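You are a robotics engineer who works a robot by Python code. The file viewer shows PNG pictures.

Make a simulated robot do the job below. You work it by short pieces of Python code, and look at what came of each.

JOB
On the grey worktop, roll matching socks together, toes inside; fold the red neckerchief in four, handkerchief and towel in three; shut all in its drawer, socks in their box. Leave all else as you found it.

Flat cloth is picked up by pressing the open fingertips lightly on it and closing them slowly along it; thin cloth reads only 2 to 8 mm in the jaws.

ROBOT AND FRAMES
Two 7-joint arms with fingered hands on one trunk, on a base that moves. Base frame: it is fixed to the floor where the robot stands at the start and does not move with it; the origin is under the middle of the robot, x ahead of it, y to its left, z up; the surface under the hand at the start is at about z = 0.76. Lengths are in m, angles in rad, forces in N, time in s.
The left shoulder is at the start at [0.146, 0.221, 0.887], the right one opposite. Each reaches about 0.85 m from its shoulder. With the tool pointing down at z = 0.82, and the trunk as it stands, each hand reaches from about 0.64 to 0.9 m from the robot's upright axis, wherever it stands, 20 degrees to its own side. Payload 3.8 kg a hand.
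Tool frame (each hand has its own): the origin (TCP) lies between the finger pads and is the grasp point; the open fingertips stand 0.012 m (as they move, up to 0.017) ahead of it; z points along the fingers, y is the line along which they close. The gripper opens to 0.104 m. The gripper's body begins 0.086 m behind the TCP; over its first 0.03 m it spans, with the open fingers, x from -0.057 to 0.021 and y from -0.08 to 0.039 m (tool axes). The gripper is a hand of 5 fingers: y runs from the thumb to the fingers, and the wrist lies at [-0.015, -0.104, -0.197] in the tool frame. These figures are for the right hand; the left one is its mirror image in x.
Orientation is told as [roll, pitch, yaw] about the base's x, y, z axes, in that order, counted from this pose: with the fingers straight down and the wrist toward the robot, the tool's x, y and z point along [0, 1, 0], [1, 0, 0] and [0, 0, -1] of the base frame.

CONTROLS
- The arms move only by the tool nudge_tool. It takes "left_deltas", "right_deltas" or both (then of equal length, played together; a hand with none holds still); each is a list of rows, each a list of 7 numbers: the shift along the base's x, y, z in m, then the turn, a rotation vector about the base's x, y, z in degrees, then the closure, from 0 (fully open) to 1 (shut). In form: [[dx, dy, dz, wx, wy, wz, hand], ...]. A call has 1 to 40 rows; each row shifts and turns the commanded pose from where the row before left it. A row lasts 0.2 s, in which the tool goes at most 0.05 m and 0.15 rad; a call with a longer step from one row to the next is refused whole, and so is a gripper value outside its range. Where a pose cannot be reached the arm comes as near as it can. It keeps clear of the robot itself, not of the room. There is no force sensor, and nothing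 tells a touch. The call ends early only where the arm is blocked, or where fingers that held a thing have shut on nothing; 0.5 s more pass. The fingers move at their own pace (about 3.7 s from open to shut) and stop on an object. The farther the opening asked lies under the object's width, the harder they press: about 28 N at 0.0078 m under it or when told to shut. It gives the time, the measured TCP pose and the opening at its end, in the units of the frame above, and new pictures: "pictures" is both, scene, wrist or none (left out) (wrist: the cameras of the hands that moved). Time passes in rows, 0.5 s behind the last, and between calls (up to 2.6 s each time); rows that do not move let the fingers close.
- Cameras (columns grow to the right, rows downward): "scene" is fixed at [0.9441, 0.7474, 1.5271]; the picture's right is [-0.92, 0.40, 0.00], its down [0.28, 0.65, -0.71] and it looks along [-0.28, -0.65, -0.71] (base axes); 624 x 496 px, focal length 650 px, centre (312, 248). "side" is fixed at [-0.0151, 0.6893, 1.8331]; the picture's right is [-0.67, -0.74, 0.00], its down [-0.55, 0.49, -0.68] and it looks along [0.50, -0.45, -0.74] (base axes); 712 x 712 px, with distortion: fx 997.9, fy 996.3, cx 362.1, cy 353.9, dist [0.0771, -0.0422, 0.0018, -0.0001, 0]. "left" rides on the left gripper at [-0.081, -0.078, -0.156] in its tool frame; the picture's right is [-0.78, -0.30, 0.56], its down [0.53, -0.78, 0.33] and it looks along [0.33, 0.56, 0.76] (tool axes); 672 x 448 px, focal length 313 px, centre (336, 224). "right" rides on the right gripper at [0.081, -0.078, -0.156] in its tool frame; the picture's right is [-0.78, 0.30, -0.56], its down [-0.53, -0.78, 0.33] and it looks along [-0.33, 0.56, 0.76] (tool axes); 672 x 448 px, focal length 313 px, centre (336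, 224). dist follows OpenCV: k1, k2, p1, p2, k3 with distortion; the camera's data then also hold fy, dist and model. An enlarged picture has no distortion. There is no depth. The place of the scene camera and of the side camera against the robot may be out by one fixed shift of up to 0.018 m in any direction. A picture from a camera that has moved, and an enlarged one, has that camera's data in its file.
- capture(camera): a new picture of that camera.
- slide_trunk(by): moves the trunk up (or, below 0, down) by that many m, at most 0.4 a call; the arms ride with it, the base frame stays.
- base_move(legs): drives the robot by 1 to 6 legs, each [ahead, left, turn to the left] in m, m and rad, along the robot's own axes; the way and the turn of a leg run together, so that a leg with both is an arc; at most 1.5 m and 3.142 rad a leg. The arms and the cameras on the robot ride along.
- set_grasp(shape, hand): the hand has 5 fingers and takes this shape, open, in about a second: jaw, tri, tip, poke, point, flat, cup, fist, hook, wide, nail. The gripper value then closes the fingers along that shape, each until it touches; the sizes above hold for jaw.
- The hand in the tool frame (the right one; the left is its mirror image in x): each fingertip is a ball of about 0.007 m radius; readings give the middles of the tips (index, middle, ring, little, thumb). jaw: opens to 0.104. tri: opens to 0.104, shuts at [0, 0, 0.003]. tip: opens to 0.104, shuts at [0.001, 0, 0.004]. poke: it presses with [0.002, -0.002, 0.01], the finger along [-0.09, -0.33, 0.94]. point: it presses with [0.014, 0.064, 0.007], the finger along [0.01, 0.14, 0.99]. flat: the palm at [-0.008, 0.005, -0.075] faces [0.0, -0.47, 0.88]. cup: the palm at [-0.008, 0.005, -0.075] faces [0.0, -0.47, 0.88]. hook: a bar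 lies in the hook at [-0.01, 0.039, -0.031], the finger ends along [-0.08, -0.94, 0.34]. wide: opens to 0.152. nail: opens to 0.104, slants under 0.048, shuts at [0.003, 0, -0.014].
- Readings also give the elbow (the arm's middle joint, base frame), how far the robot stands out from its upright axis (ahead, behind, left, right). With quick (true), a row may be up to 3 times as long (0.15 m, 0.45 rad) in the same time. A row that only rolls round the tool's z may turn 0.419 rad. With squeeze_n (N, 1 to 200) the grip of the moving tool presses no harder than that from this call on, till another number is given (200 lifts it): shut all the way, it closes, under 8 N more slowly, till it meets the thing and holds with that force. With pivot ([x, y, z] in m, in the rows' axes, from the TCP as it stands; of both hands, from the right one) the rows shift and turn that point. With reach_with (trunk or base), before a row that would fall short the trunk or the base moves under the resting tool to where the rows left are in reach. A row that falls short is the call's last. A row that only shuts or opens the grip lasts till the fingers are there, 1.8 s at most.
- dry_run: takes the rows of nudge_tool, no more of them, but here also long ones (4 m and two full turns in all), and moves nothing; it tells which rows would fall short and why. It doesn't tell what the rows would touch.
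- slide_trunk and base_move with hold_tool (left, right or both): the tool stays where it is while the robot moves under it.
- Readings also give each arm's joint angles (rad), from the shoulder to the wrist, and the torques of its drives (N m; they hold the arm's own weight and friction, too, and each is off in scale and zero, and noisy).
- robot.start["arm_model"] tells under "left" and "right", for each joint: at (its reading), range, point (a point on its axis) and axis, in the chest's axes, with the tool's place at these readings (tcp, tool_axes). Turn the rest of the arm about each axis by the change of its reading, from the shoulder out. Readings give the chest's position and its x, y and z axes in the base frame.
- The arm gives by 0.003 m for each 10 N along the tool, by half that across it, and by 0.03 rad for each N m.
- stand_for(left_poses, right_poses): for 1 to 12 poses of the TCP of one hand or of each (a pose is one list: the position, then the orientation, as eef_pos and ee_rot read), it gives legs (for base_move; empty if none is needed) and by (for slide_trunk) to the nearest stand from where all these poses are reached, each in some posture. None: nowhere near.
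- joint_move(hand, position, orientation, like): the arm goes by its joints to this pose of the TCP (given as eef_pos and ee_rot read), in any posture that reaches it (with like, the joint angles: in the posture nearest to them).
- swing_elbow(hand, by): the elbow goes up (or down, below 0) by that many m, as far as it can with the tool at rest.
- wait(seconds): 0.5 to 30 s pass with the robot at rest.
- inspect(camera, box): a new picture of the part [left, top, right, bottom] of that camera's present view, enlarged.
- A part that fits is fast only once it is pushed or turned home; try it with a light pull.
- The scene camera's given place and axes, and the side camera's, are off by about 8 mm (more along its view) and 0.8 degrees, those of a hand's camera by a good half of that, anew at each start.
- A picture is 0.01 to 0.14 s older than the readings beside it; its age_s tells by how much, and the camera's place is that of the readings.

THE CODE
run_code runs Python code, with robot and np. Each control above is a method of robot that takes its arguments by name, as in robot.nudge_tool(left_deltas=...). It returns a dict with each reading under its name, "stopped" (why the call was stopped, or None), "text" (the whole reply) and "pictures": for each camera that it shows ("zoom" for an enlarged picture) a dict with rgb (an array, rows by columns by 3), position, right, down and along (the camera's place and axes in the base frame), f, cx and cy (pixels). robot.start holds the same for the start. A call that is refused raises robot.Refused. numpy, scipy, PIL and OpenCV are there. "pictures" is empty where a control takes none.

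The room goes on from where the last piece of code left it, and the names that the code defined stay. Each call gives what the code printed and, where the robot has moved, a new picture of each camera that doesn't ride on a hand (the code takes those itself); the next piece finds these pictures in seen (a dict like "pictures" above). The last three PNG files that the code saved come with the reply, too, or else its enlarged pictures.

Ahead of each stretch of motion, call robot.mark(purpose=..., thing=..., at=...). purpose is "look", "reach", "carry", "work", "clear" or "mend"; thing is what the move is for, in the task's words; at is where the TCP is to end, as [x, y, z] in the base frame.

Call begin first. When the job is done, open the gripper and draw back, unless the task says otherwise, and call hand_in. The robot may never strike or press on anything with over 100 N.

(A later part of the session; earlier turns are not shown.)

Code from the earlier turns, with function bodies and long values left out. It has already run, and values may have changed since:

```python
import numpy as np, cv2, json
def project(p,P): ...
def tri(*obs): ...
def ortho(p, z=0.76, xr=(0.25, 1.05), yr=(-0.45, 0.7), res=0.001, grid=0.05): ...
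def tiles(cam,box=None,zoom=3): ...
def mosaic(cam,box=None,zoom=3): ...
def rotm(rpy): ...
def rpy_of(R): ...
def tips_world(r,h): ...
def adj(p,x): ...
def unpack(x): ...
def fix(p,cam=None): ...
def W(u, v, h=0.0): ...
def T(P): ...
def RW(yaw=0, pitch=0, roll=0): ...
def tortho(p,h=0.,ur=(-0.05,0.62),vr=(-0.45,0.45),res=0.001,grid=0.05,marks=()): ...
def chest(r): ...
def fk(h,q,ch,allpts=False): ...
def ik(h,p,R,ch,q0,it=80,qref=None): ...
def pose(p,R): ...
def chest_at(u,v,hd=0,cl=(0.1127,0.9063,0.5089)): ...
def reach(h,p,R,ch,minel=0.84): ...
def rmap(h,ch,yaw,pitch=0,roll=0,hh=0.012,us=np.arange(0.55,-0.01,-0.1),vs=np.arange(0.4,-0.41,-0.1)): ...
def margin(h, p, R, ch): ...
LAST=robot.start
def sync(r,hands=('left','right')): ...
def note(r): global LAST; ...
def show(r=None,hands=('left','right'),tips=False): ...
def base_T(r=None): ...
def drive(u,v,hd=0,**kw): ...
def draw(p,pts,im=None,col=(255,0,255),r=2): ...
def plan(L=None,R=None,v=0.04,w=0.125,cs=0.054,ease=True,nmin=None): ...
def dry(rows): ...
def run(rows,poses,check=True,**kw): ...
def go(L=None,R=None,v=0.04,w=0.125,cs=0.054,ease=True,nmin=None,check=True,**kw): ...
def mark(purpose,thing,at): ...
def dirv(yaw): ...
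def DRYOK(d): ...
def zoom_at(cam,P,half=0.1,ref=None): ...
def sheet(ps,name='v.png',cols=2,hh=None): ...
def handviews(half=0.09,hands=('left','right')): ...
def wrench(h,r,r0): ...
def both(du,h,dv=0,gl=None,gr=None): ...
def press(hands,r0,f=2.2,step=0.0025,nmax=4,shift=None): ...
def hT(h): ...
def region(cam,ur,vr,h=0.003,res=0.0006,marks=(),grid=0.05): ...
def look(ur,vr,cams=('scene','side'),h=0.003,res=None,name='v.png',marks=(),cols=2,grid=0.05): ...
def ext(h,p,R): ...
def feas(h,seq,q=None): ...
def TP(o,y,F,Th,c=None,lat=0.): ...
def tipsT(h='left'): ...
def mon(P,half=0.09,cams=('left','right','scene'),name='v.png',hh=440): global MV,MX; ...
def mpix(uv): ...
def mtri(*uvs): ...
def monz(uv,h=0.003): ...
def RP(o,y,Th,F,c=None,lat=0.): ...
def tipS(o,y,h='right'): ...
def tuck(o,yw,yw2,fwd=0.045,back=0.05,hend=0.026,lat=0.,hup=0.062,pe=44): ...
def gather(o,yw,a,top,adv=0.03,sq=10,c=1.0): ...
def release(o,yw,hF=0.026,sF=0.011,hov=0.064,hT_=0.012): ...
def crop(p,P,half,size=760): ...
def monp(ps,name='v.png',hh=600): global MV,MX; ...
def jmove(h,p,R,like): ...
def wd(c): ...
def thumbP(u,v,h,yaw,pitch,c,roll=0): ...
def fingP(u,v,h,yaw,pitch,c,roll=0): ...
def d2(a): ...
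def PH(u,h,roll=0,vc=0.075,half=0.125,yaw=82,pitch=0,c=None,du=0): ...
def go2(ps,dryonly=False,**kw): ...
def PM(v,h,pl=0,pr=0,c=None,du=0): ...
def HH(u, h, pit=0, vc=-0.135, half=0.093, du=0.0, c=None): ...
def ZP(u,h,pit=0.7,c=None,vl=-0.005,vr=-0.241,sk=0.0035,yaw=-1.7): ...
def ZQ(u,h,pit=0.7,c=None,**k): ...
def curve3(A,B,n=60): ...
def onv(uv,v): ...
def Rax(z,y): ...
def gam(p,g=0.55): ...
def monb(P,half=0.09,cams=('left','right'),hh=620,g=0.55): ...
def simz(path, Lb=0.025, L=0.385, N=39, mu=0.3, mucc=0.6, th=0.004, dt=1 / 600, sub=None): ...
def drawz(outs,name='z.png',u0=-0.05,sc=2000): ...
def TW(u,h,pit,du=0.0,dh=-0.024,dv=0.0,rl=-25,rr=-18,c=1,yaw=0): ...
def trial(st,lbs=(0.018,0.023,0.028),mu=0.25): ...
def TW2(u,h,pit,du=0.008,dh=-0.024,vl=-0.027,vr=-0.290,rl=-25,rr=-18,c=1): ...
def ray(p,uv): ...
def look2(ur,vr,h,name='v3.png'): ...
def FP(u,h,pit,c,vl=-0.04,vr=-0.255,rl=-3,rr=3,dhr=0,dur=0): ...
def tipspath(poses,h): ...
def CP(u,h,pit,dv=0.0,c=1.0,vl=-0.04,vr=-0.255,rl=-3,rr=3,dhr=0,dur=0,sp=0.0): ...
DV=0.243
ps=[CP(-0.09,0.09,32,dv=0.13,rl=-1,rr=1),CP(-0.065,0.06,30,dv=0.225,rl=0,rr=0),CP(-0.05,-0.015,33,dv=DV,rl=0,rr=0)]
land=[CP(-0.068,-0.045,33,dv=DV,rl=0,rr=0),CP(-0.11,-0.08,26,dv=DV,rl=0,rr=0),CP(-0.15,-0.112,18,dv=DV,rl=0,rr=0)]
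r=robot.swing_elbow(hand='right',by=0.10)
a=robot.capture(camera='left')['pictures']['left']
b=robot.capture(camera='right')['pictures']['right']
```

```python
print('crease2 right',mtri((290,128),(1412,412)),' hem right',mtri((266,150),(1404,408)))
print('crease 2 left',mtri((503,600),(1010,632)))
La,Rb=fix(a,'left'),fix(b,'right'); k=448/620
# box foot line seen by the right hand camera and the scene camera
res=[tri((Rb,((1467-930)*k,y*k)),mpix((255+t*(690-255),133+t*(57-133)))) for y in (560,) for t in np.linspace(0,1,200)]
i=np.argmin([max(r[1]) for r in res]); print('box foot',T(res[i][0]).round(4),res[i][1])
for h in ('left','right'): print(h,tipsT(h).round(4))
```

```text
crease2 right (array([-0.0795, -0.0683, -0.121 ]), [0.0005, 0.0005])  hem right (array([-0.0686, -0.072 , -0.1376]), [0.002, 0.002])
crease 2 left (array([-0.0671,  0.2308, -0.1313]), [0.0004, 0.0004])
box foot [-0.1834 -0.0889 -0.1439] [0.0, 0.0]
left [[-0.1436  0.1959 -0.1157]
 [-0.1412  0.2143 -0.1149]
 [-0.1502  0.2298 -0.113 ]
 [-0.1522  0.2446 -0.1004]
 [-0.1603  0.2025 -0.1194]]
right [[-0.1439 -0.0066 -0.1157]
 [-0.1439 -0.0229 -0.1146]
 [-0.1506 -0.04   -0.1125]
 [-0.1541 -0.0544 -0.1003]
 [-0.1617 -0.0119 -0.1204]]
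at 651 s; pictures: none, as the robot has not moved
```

```python
HF=-0.144
def FD(u,h,pit,c,dhr=-0.002): return FP(u,h,pit,c,vl=-0.04+DV,vr=-0.255+DV,rl=0,rr=0,dhr=dhr)
ps=[CP(-0.156,-0.1245,18,dv=DV,rl=0,rr=0),FD(-0.148,HF+0.0175,10,0.86),FD(-0.148,HF+0.016,2,0.66),FD(-0.148,HF+0.016,-2,0.35)]
go2(ps,dryonly=True)
r0=LAST
go2(ps,v=0.012,w=0.07,cs=0.05); show()
for h in ('left','right'): print(h,wrench(h,LAST,r0).round(1),tipsT(h).round(4))
monb(W(-0.12,0.09,-0.13),0.22,cams=('scene','side'),hh=700,g=0.8)
a=robot.capture(camera='left')['pictures']['left']; b=robot.capture(camera='right')['pictures']['right']
sheet([gam(a,0.7),gam(b,0.7)],'v4.png',cols=2,hh=620)
```

```text
14 True 
t 654.4 stopped None
l T [-0.1892  0.2028 -0.1216] err [-0.6 -0.1  1. ] rot 0.4 w 0.068 c 0.35 q [ 1.64  1.13 -1.9   2.14  0.5  -0.99  1.43] tq [11.19, 0.17, 6.33, 0.39, -0.29, 0.04, 0.1] elbow [-0.45  0.47  0.21]
r T [-0.1879 -0.0122 -0.1229] err [ 0.7 -0.4  1.7] rot 0.8 w 0.0711 c 0.35 q [ 1.65  0.48 -1.89  1.92  0.56 -1.29  1.73] tq [13.2, 0.24, 5.56, 1.77, -0.17, -0.22, -0.13] elbow [-0.33 -0.33  0.19]
left [-1.7  1.7  3.6] [[-0.1461  0.1973 -0.1268]
 [-0.1456  0.2143 -0.1272]
 [-0.1481  0.2308 -0.1223]
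 [-0.1483  0.2442 -0.111 ]
 [-0.2308  0.2024 -0.123 ]]
right [1.8 0.4 1.6] [[-0.1444 -0.0064 -0.1279]
 [-0.145  -0.0229 -0.1276]
 [-0.1472 -0.0386 -0.1235]
 [-0.1461 -0.0548 -0.1116]
 [-0.2299 -0.0118 -0.1242]]
at 655 s; pictures: scene, side, v.png, v4.png
```

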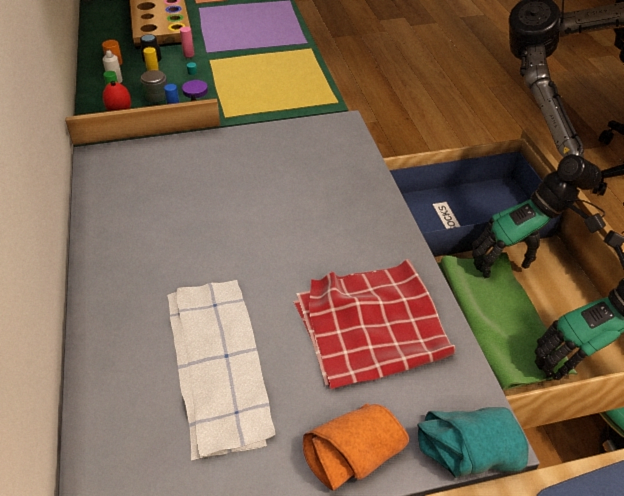

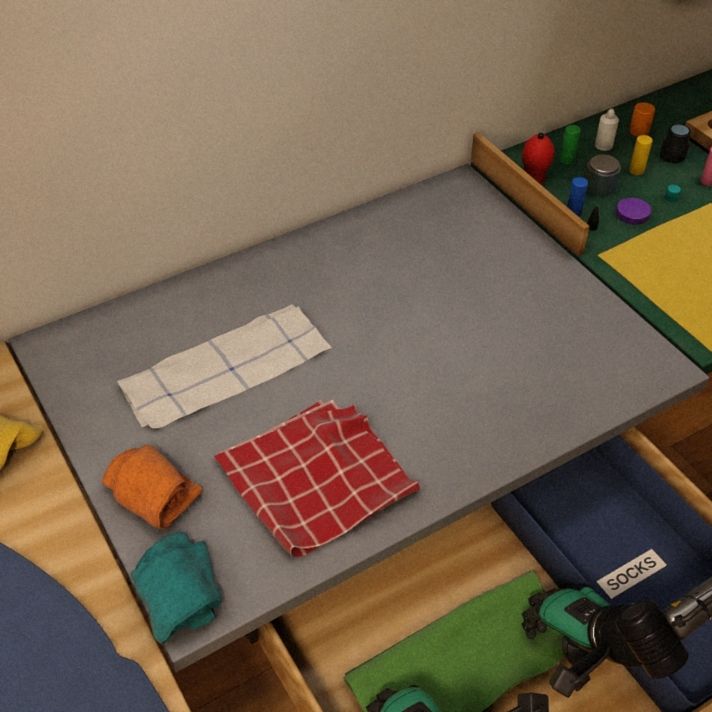

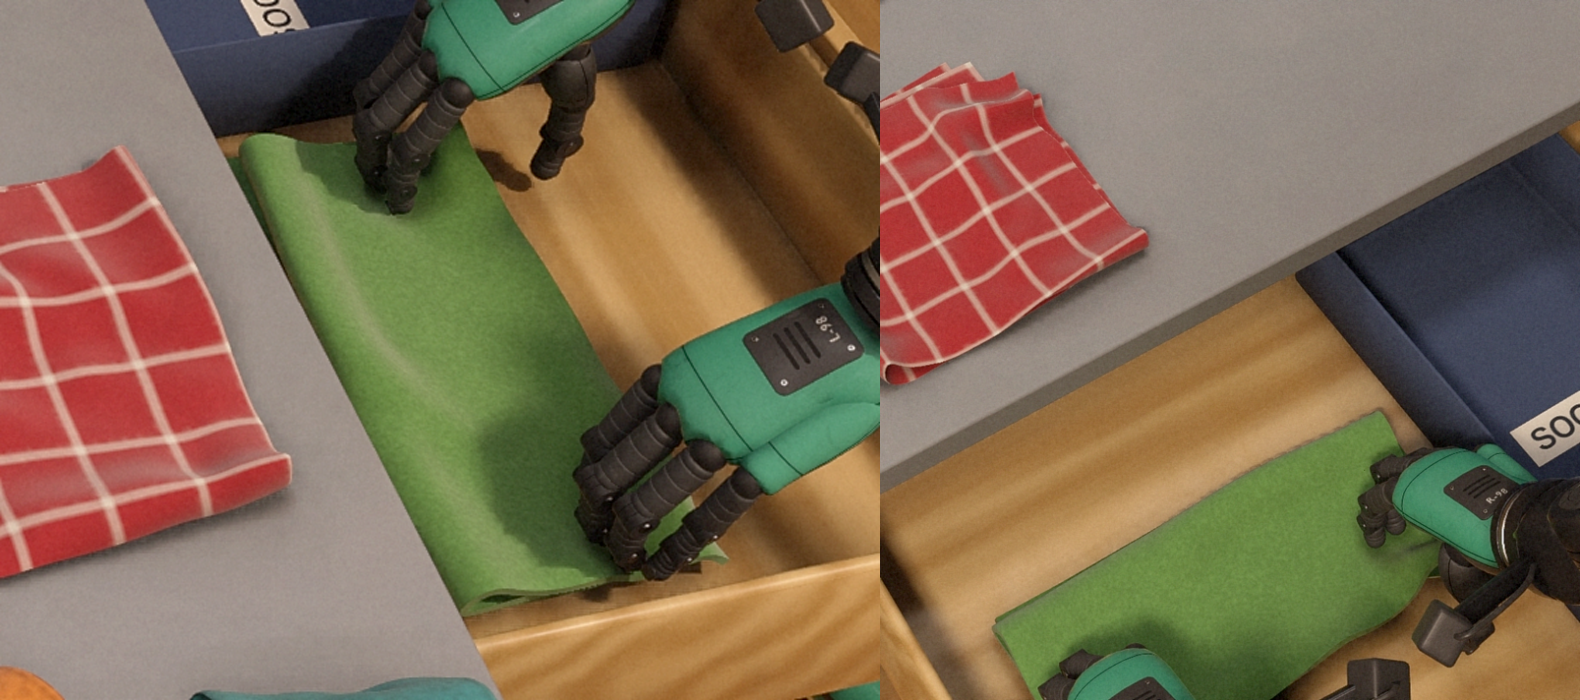

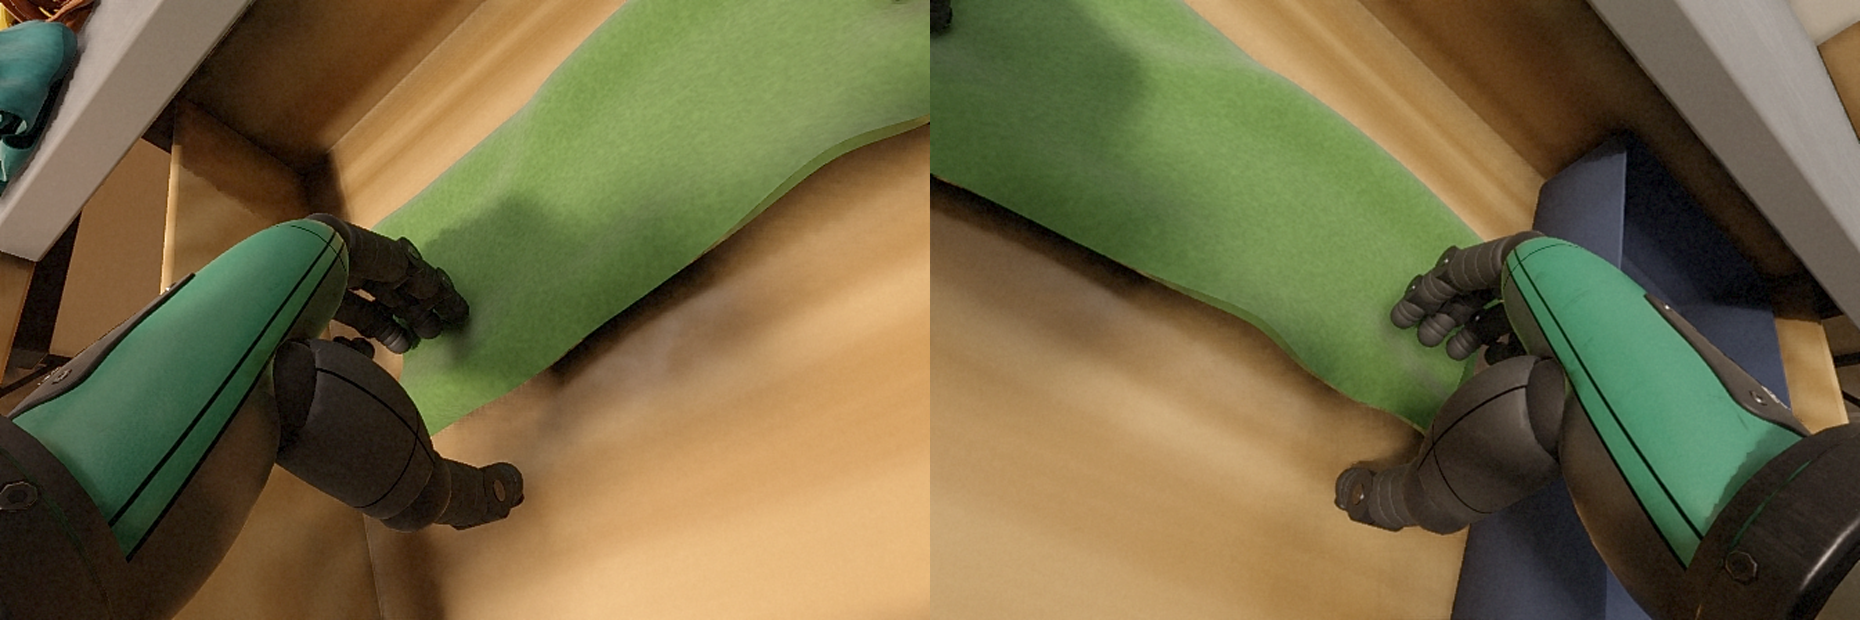

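```python
go2([FD(-0.10,HF+0.0155,-1,0.35)],v=0.015)
for h in ('left','right'): print(h,wrench(h,LAST,r0).round(1),tipsT(h)[:2].round(4))
look((-0.25,0.10),(-0.12,0.32),cams=('side','left','right'),h=HF+0.012,name='v3.png',cols=3)
monb(W(-0.08,0.09,-0.13),0.22,cams=('scene','side'),hh=700,g=0.8)
```

```text
left [-2.8 -0.3  0.6] [[-0.1006  0.1965 -0.1275]
 [-0.1004  0.2134 -0.1275]]
right [-2.5 -1.1  3.2] [[-0.101  -0.0065 -0.1281]
 [-0.1016 -0.0239 -0.1282]]
at 657 s; pictures: scene, side, v3.png, v.png
```

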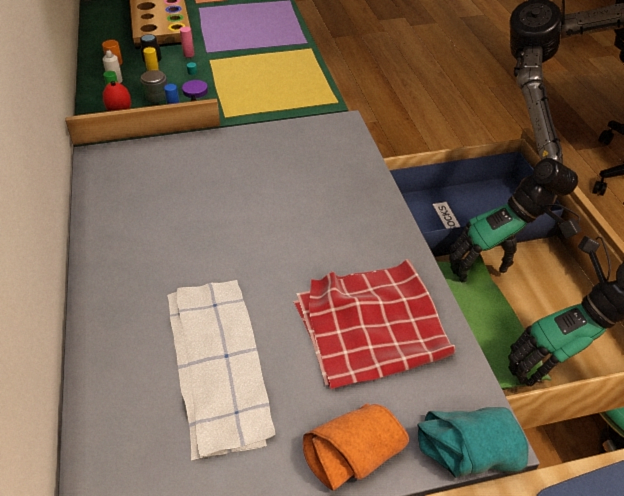

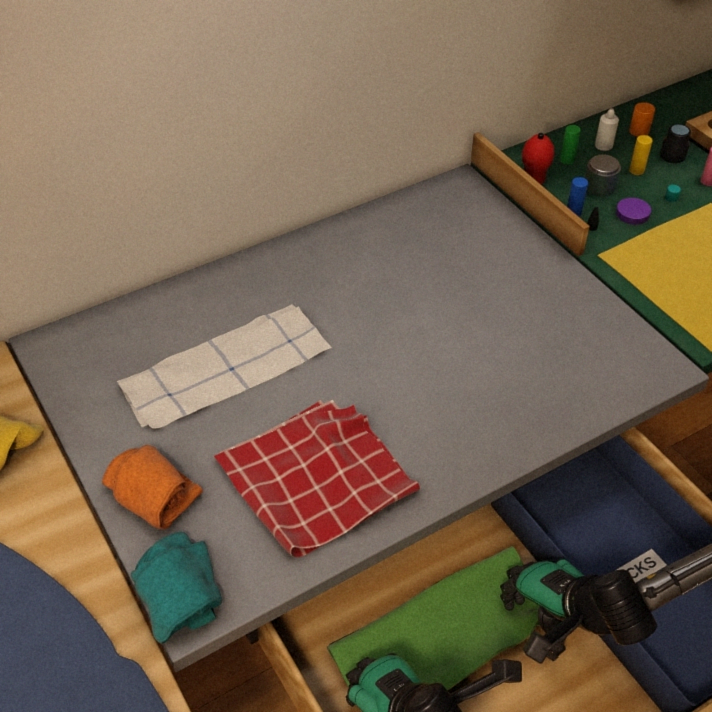

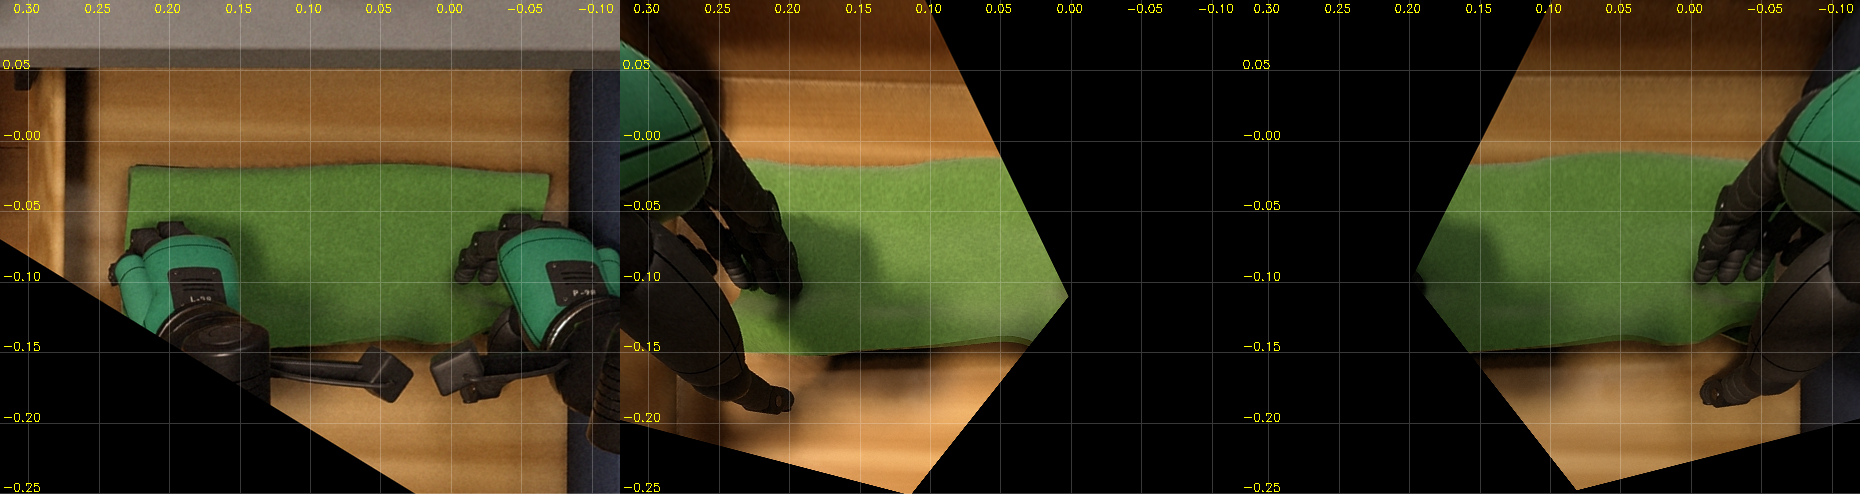

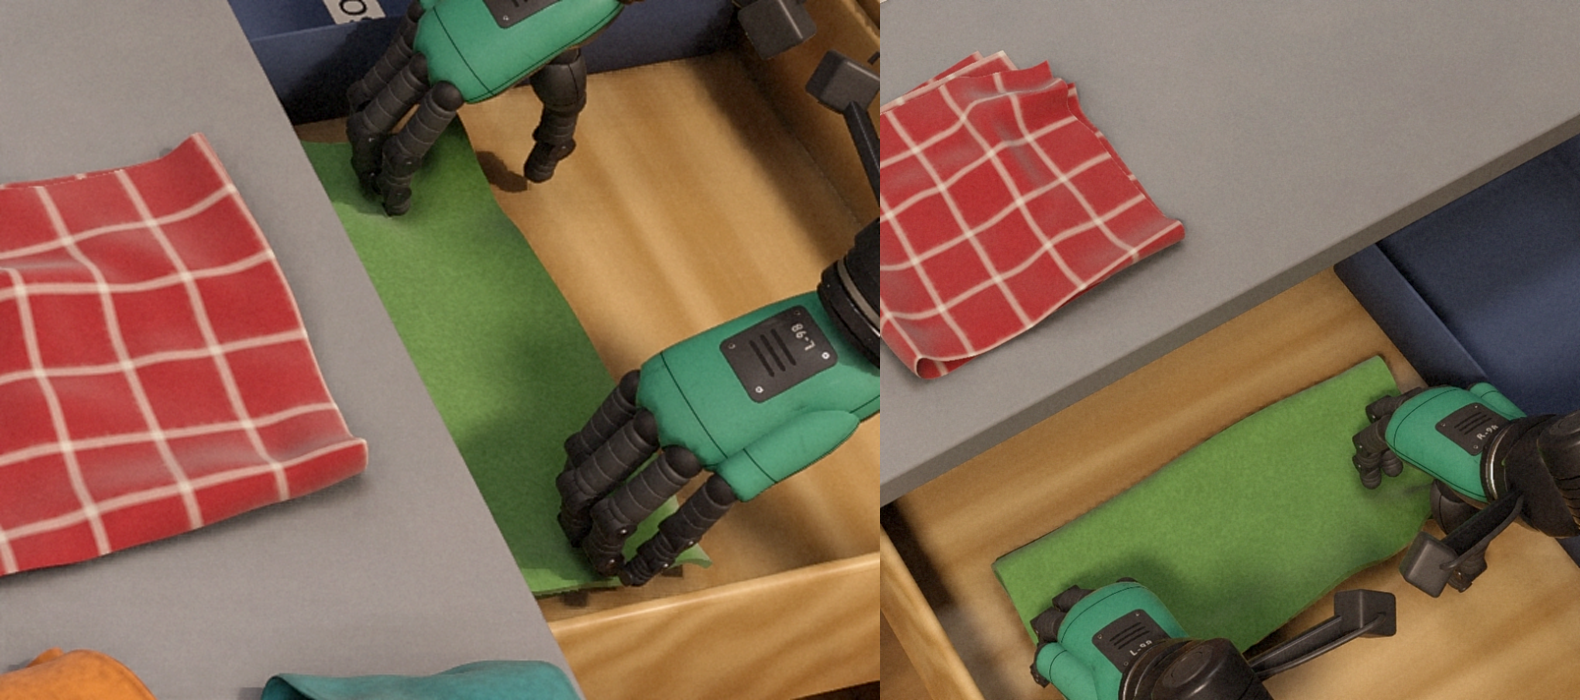

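```python
go2([FD(-0.034,HF+0.0155,0,0.35)],v=0.015)
for h in ('left','right'): print(h,wrench(h,LAST,r0).round(1),tipsT(h)[:2].round(4))
mark('clear','towel',W(-0.10,0.0,-0.03))
go2([FD(-0.037,HF+0.04,2,0.33),FD(-0.06,-0.04,8,0.2)],v=0.03); show()
look((-0.25,0.10),(-0.12,0.32),cams=('side','left','right'),h=HF+0.012,name='v3.png',cols=3)
a=robot.capture(camera='left')['pictures']['left']; b=robot.capture(camera='right')['pictures']['right']
sheet([gam(a,0.7),gam(b,0.7)],'v4.png',cols=2,hh=620)
mon(W(0.14,0.15,0.0),0.15,cams=('scene','side'),hh=800)
```

```text
left [-3.6  0.3 -0.2] [[-0.0342  0.1968 -0.1273]
 [-0.0341  0.2137 -0.1273]]
right [-2.8 -0.6  3. ] [[-0.0348 -0.0057 -0.1288]
 [-0.0347 -0.0235 -0.1275]]
t 660.2 stopped None
l T [-0.1091  0.2029 -0.0423] err [-0.4 -0.   0.5] rot 0.3 w 0.0825 c 0.20 q [ 1.78  1.1  -1.84  2.07  0.55 -0.97  1.38] tq [13.55, 0.06, 8.49, -0.52, -0.57, 0.22, 0.03] elbow [-0.43  0.47  0.24]
r T [-0.1087 -0.0119 -0.0443] err [0.  0.1 0.5] rot 0.1 w 0.0832 c 0.20 q [ 1.77  0.48 -1.81  1.86  0.57 -1.27  1.64] tq [16.0, 0.68, 7.64, 0.87, -0.87, -0.16, -0.09] elbow [-0.32 -0.33  0.22]
at 660 s; pictures: scene, side, v3.png, v4.png, v.png
```

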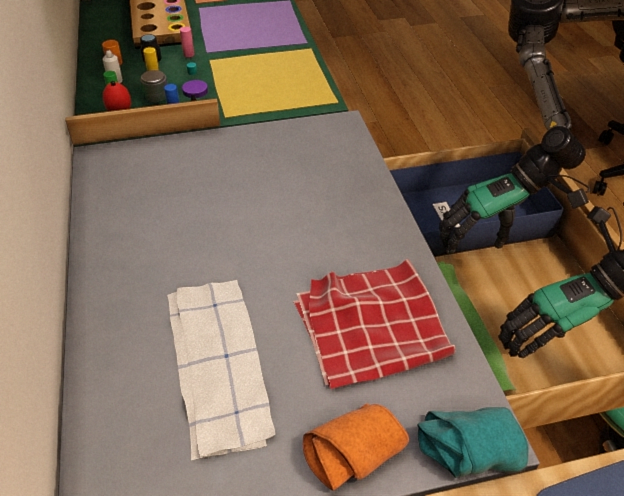

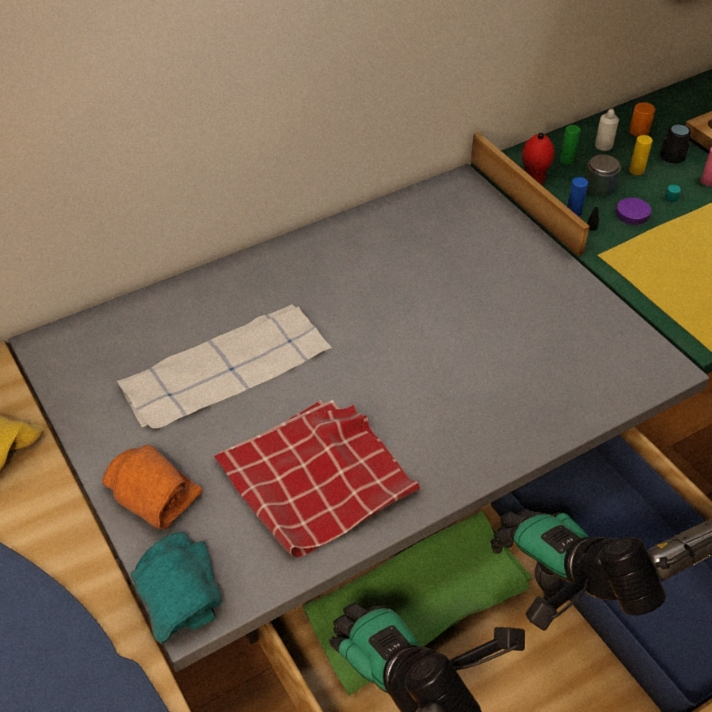

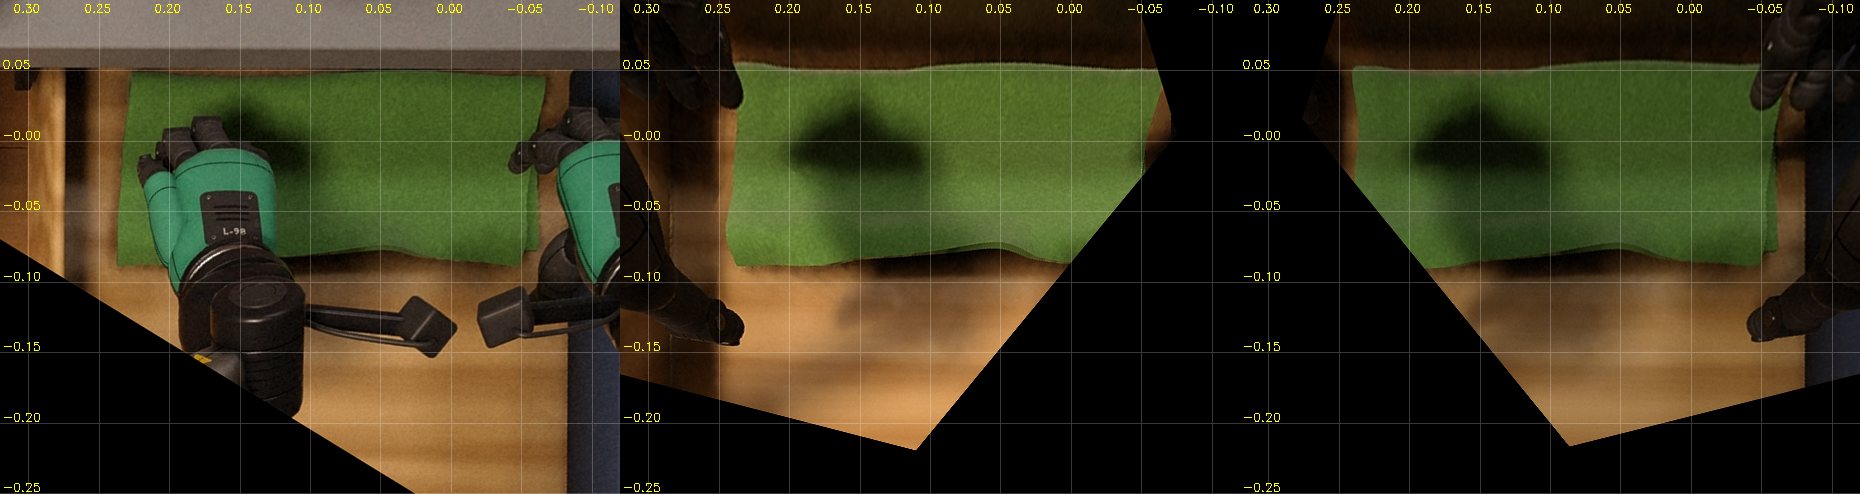

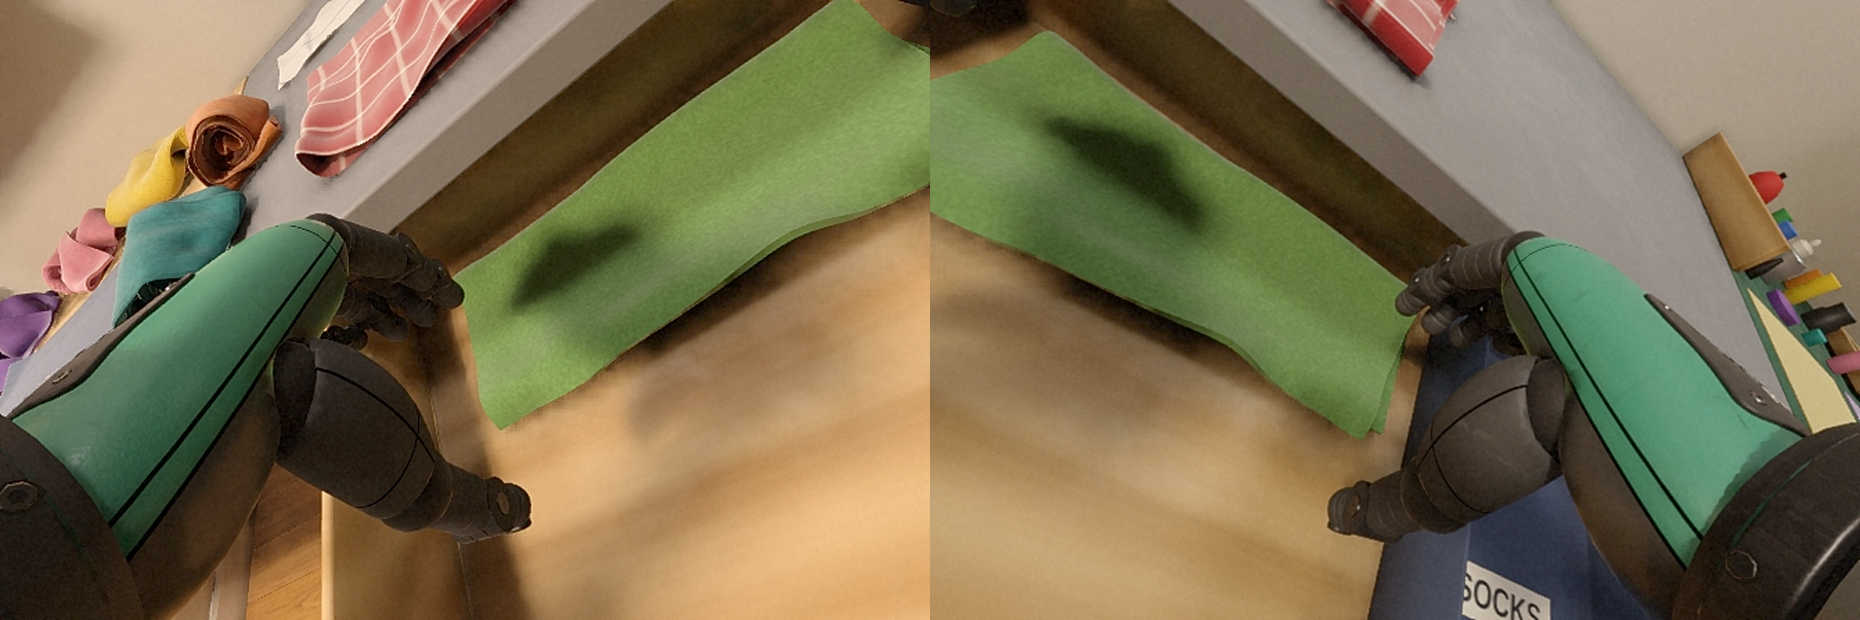

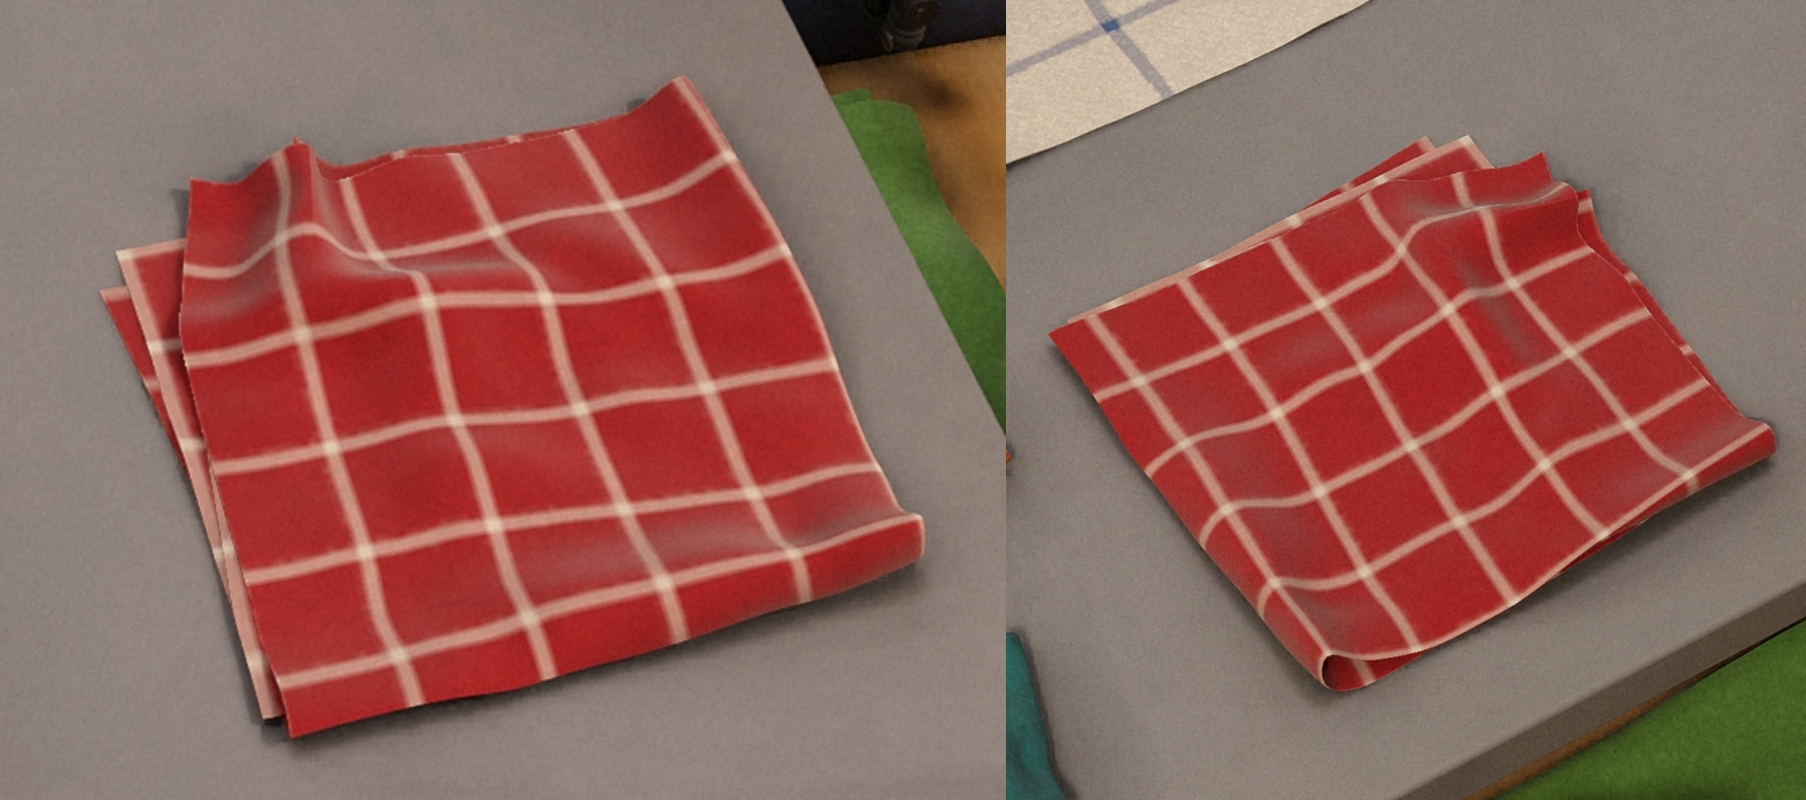

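```python
def NP(u,h,pit,c,dv=0.0,dhr=0.0,dur=0.0,r=17):
    return (fingP(u,0.212+dv,h,0,pit,c,-r),fingP(u+dur,0.092+dv,h+dhr,0,pit,c,r))
def NC(u,h,pit,dv=0.0,c=1.0,r=17,sp=0.0):
    return ((W(u,0.212+dv+sp,h),RW(0,pit,-r),c),(W(u,0.092+dv-sp,h),RW(0,pit,r),c))
def camsep(ps,**kw):
    rows,poses=plan([p[0] for p in ps],[p[1] for p in ps],**kw)
    cl=poses['left'][0]+poses['left'][1]@np.array([-0.081,-0.078,-0.156]); cr=poses['right'][0]+poses['right'][1]@np.array([0.081,-0.078,-0.156])
    d=dry(rows); print(len(rows['left']),DRYOK(d),'' if DRYOK(d) else d['text'][:400],'cam sep',np.linalg.norm(cl-cr,axis=1).min().round(3)); return rows,poses,DRYOK(d)
ps=[(fingP(-0.04,0.205,0.045,0,12,0.1,-8),fingP(-0.04,0.03,0.045,0,12,0.1,10)),NP(0.06,0.06,14,0.0),NP(0.08,0.032,14,0.0)]
camsep(ps+[NP(0.08,0.012,14,0.0),NP(0.04,0.012,42,0.18),NP(0.004,0.012,54,0.45),NP(0.0,0.012,30,1.0),NC(-0.05,0.16,25),NC(-0.06,0.05,20,-0.045),NC(-0.243,-0.125,0,-0.045)])
rows,poses,ok=camsep(ps)
if ok:
    mark('reach','red neckerchief',W(0.02,0.09,0.0))
    go2(ps); r0=LAST; show()
    for h in ('left','right'): print(h,tipsT(h).round(4))
    a=zoom_at('left',W(0.06,0.19,0),0.08); b=zoom_at('right',W(0.06,0.10,0),0.08); sheet([gam(a,0.8),gam(b,0.8)],'v4.png',cols=2,hh=600)
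    look((-0.02,0.27),(0.0,0.30),cams=('scene','left','right'),h=0.004,name='v3.png',cols=3)
```

```text
47 True  cam sep 0.053
8 True  cam sep 0.053
t 662.3 stopped None
l T [0.0223 0.2126 0.022 ] err [ 0.3 -0.6  0.6] rot 0.3 w 0.1041 c 0.00 q [ 1.83  0.98 -1.75  1.59  1.   -0.51  1.04] tq [16.54, 0.39, 9.58, -0.73, -0.37, 0.57, 0.09] elbow [-0.4   0.45  0.25]
r T [0.0217 0.0902 0.0225] err [-0.2 -0.6  1.1] rot 0.4 w 0.098 c 0.00 q [ 1.76  0.21 -1.66  1.29  0.65 -0.87  1.52] tq [18.43, 0.36, 7.11, 0.49, -0.88, 0.34, -0.07] elbow [-0.3  -0.26  0.22]
left [[ 0.0799  0.2056  0.0353]
 [ 0.0811  0.2217  0.0296]
 [ 0.0818  0.2391  0.0284]
 [ 0.0761  0.2594  0.0407]
 [-0.0353  0.2125  0.0055]]
right [[ 0.0778  0.0966  0.0351]
 [ 0.0811  0.0816  0.0295]
 [ 0.081   0.0633  0.0279]
 [ 0.076   0.0437  0.0427]
 [-0.0341  0.0905  0.0057]]
at 662 s; pictures: scene, side, v4.png, v3.png
```

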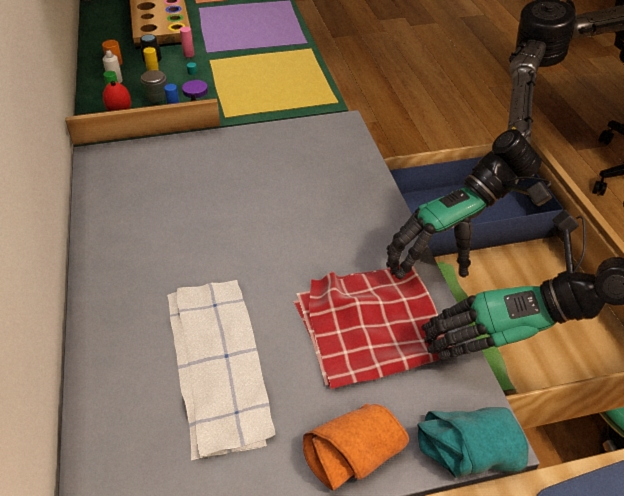

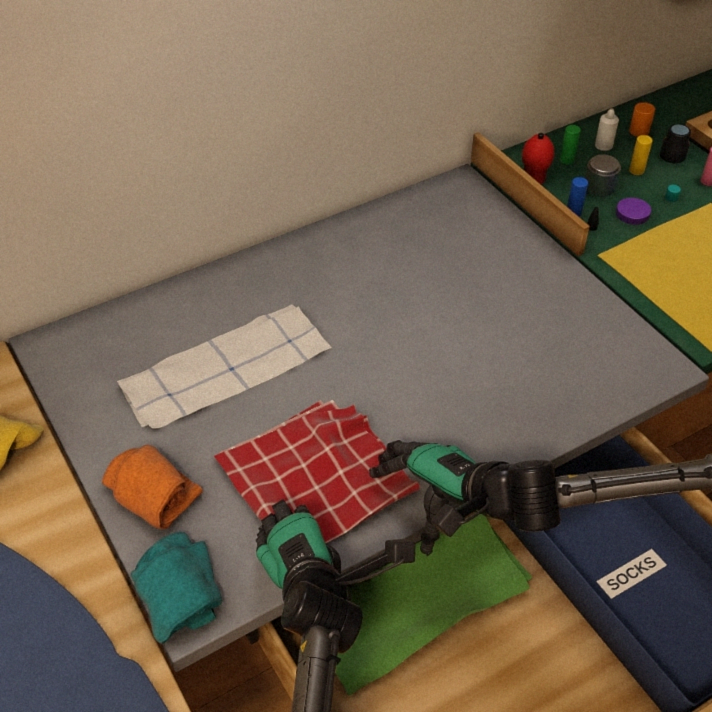

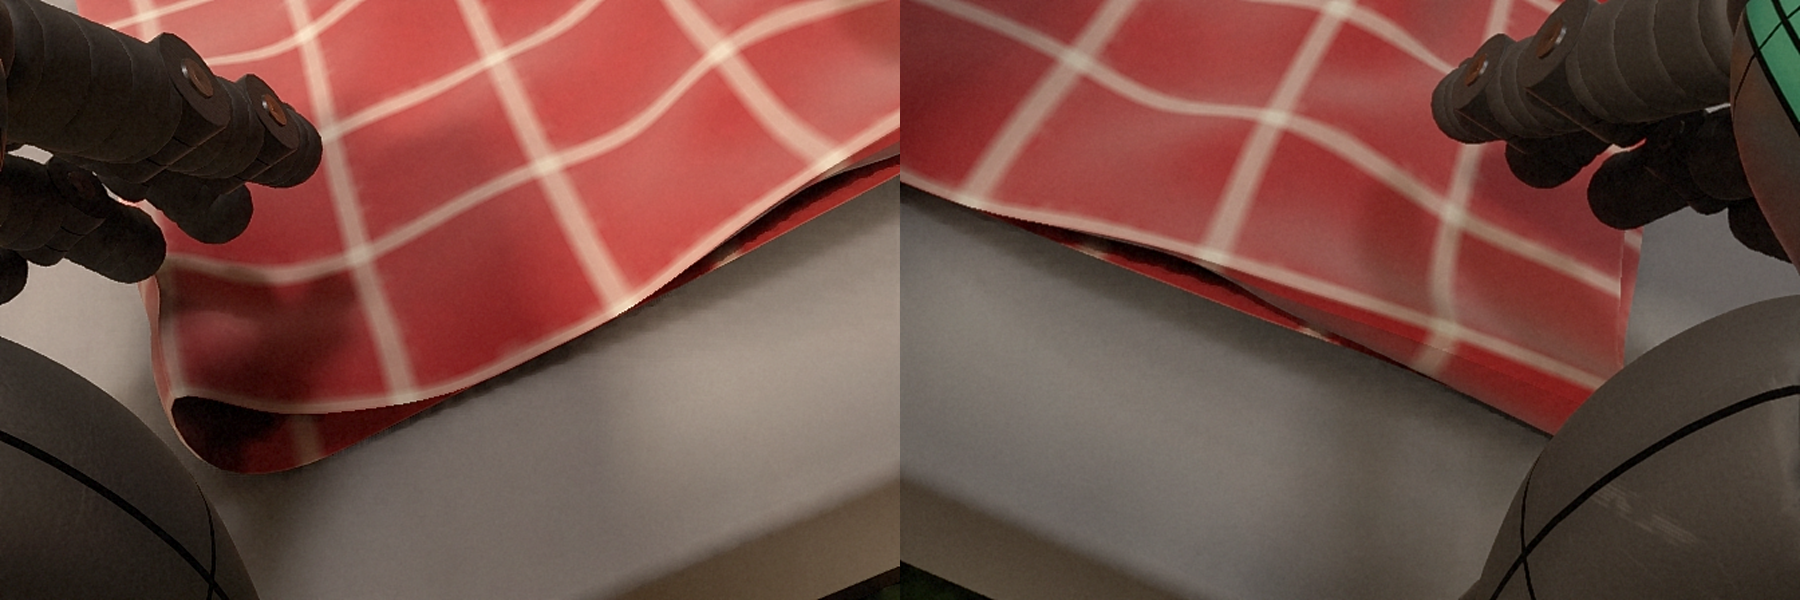

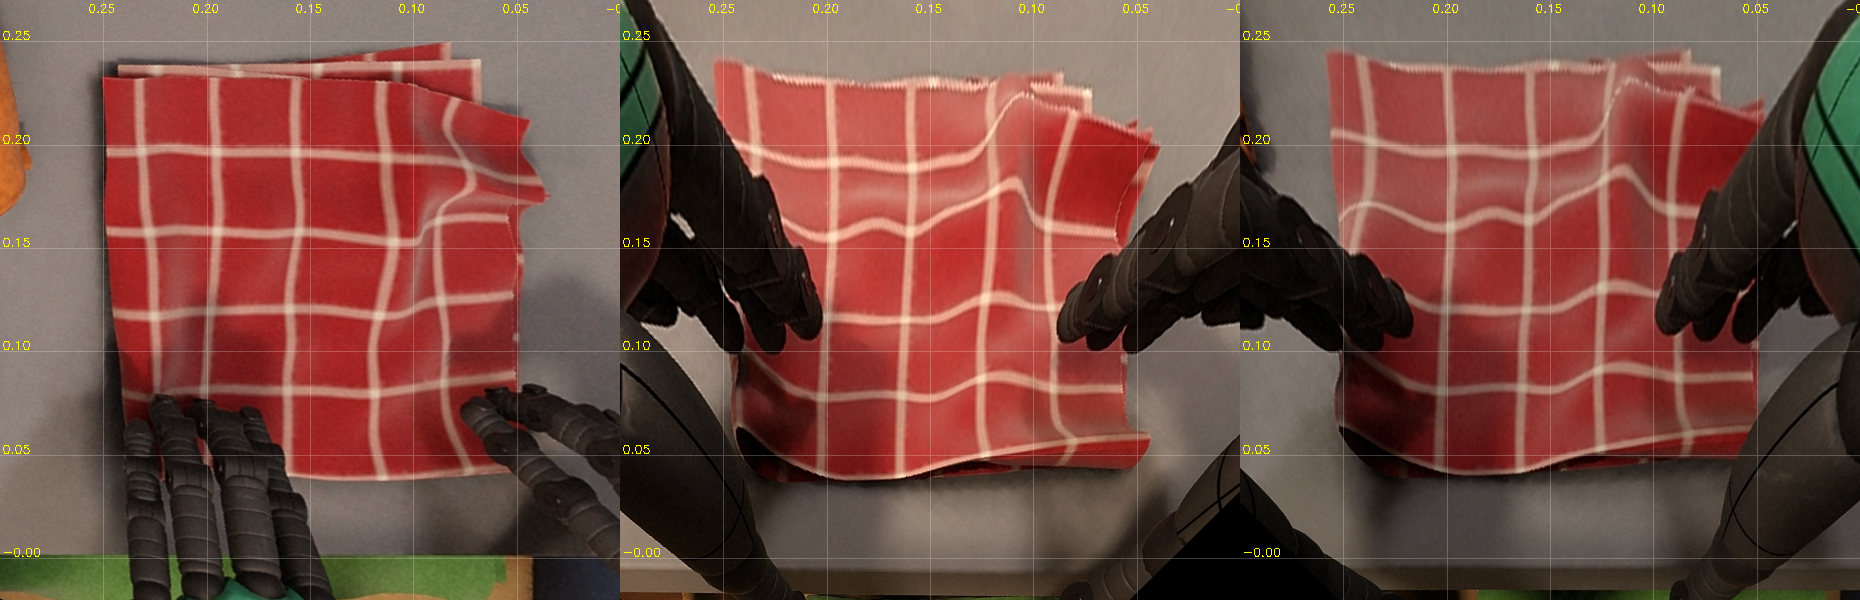

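```python
def NP(u,h,pit,c,dv=0.0,dhr=0.0,dur=0.003,r=17):
    return (fingP(u,0.205+dv,h,0,pit,c,-r),fingP(u+dur,0.089+dv,h+dhr,0,pit,c,r))
def NC(u,h,pit,dv=0.0,c=1.0,r=17,sp=0.0):
    return ((W(u,0.205+dv+sp,h),RW(0,pit,-r),c),(W(u,0.089+dv-sp,h),RW(0,pit,r),c))
go2([NP(0.078,0.012,14,0.0)],v=0.012)
for h in ('left','right'): print(h,wrench(h,LAST,r0).round(1),tipsT(h)[:3].round(4))
```

```text
left [-1.   0.3  0.9] [[0.077  0.199  0.0153]
 [0.0781 0.2151 0.0096]
 [0.0787 0.2325 0.0085]]
right [0.7 0.3 1. ] [[0.0782 0.0935 0.0147]
 [0.0814 0.0784 0.0091]
 [0.0825 0.0614 0.009 ]]
at 663 s; pictures: scene, side
```

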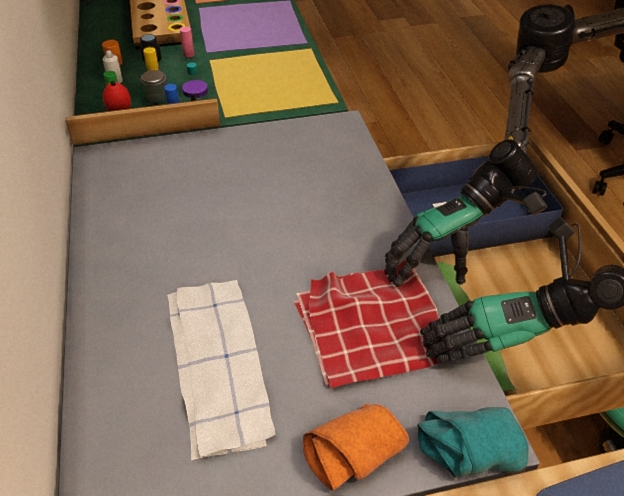

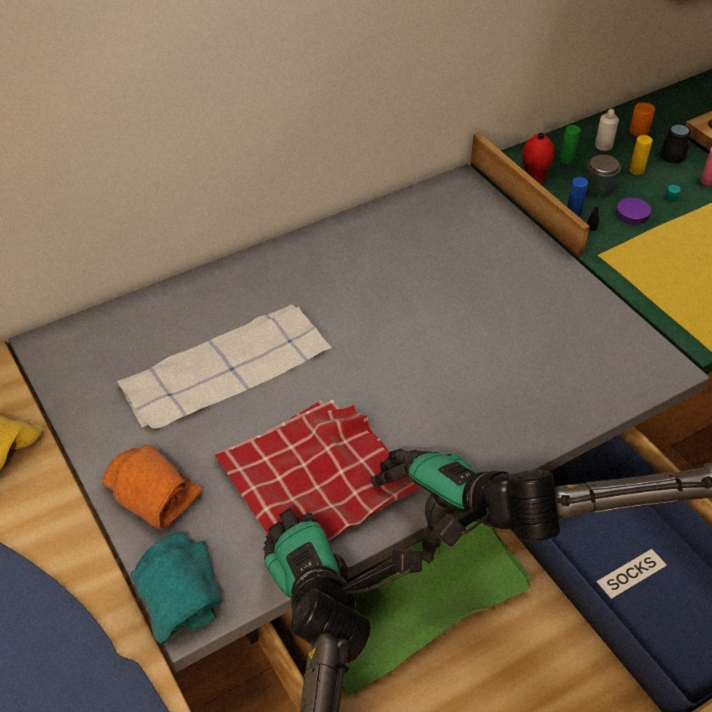

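```python
mark('carry','red neckerchief',W(-0.25,0.045,-0.125))
ps=[NP(0.077,0.0095,15,0.0),NP(0.062,0.0092,27,0.04),NP(0.042,0.0088,40,0.16),NP(0.02,0.0083,50,0.32),NP(0.003,0.008,54,0.45)]
rows,poses,ok=camsep(ps,v=0.015,w=0.07,cs=0.04)
if ok:
    go2(ps,v=0.015,w=0.07,cs=0.04); show()
    for h in ('left','right'): print(h,tipsT(h).round(4))
    a=zoom_at('left',W(-0.015,0.19,-0.01),0.08); b=zoom_at('right',W(-0.015,0.10,-0.01),0.08); sheet([gam(a,0.7),gam(b,0.7)],'v4.png',cols=2,hh=600)
    monb(W(0.04,0.15,0.0),0.16,cams=('scene','side'),hh=700,g=0.8)
```

```text
15 True  cam sep 0.055
t 666.8 stopped None
l T [-0.0218  0.2062 -0.0175] err [-0.8  0.2  1.1] rot 0.3 w 0.0524 c 0.45 q [ 0.82  1.01 -1.03  1.76 -1.18 -0.55  2.4 ] tq [12.38, 5.31, 7.32, 1.4, -0.37, -0.65, 0.13] elbow [-0.49  0.45  0.11]
r T [-0.019   0.0874 -0.0175] err [-1.1 -0.2  1.1] rot 0.3 w 0.0555 c 0.45 q [ 1.47  0.26 -1.82  1.47 -0.61 -1.14  2.17] tq [14.35, -0.42, 5.37, 1.76, -0.43, -0.22, -0.1] elbow [-0.33 -0.27  0.14]
left [[ 0.      0.2     0.0081]
 [ 0.0051  0.2148  0.0069]
 [ 0.0051  0.2326  0.0049]
 [ 0.0003  0.251   0.0107]
 [-0.0371  0.205  -0.0457]]
right [[ 0.0024  0.0952  0.0089]
 [ 0.0092  0.0783  0.0089]
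 [ 0.0085  0.0613  0.0077]
 [ 0.003   0.0443  0.0108]
 [-0.037   0.0886 -0.0462]]
at 667 s; pictures: scene, side, v4.png, v.png
```

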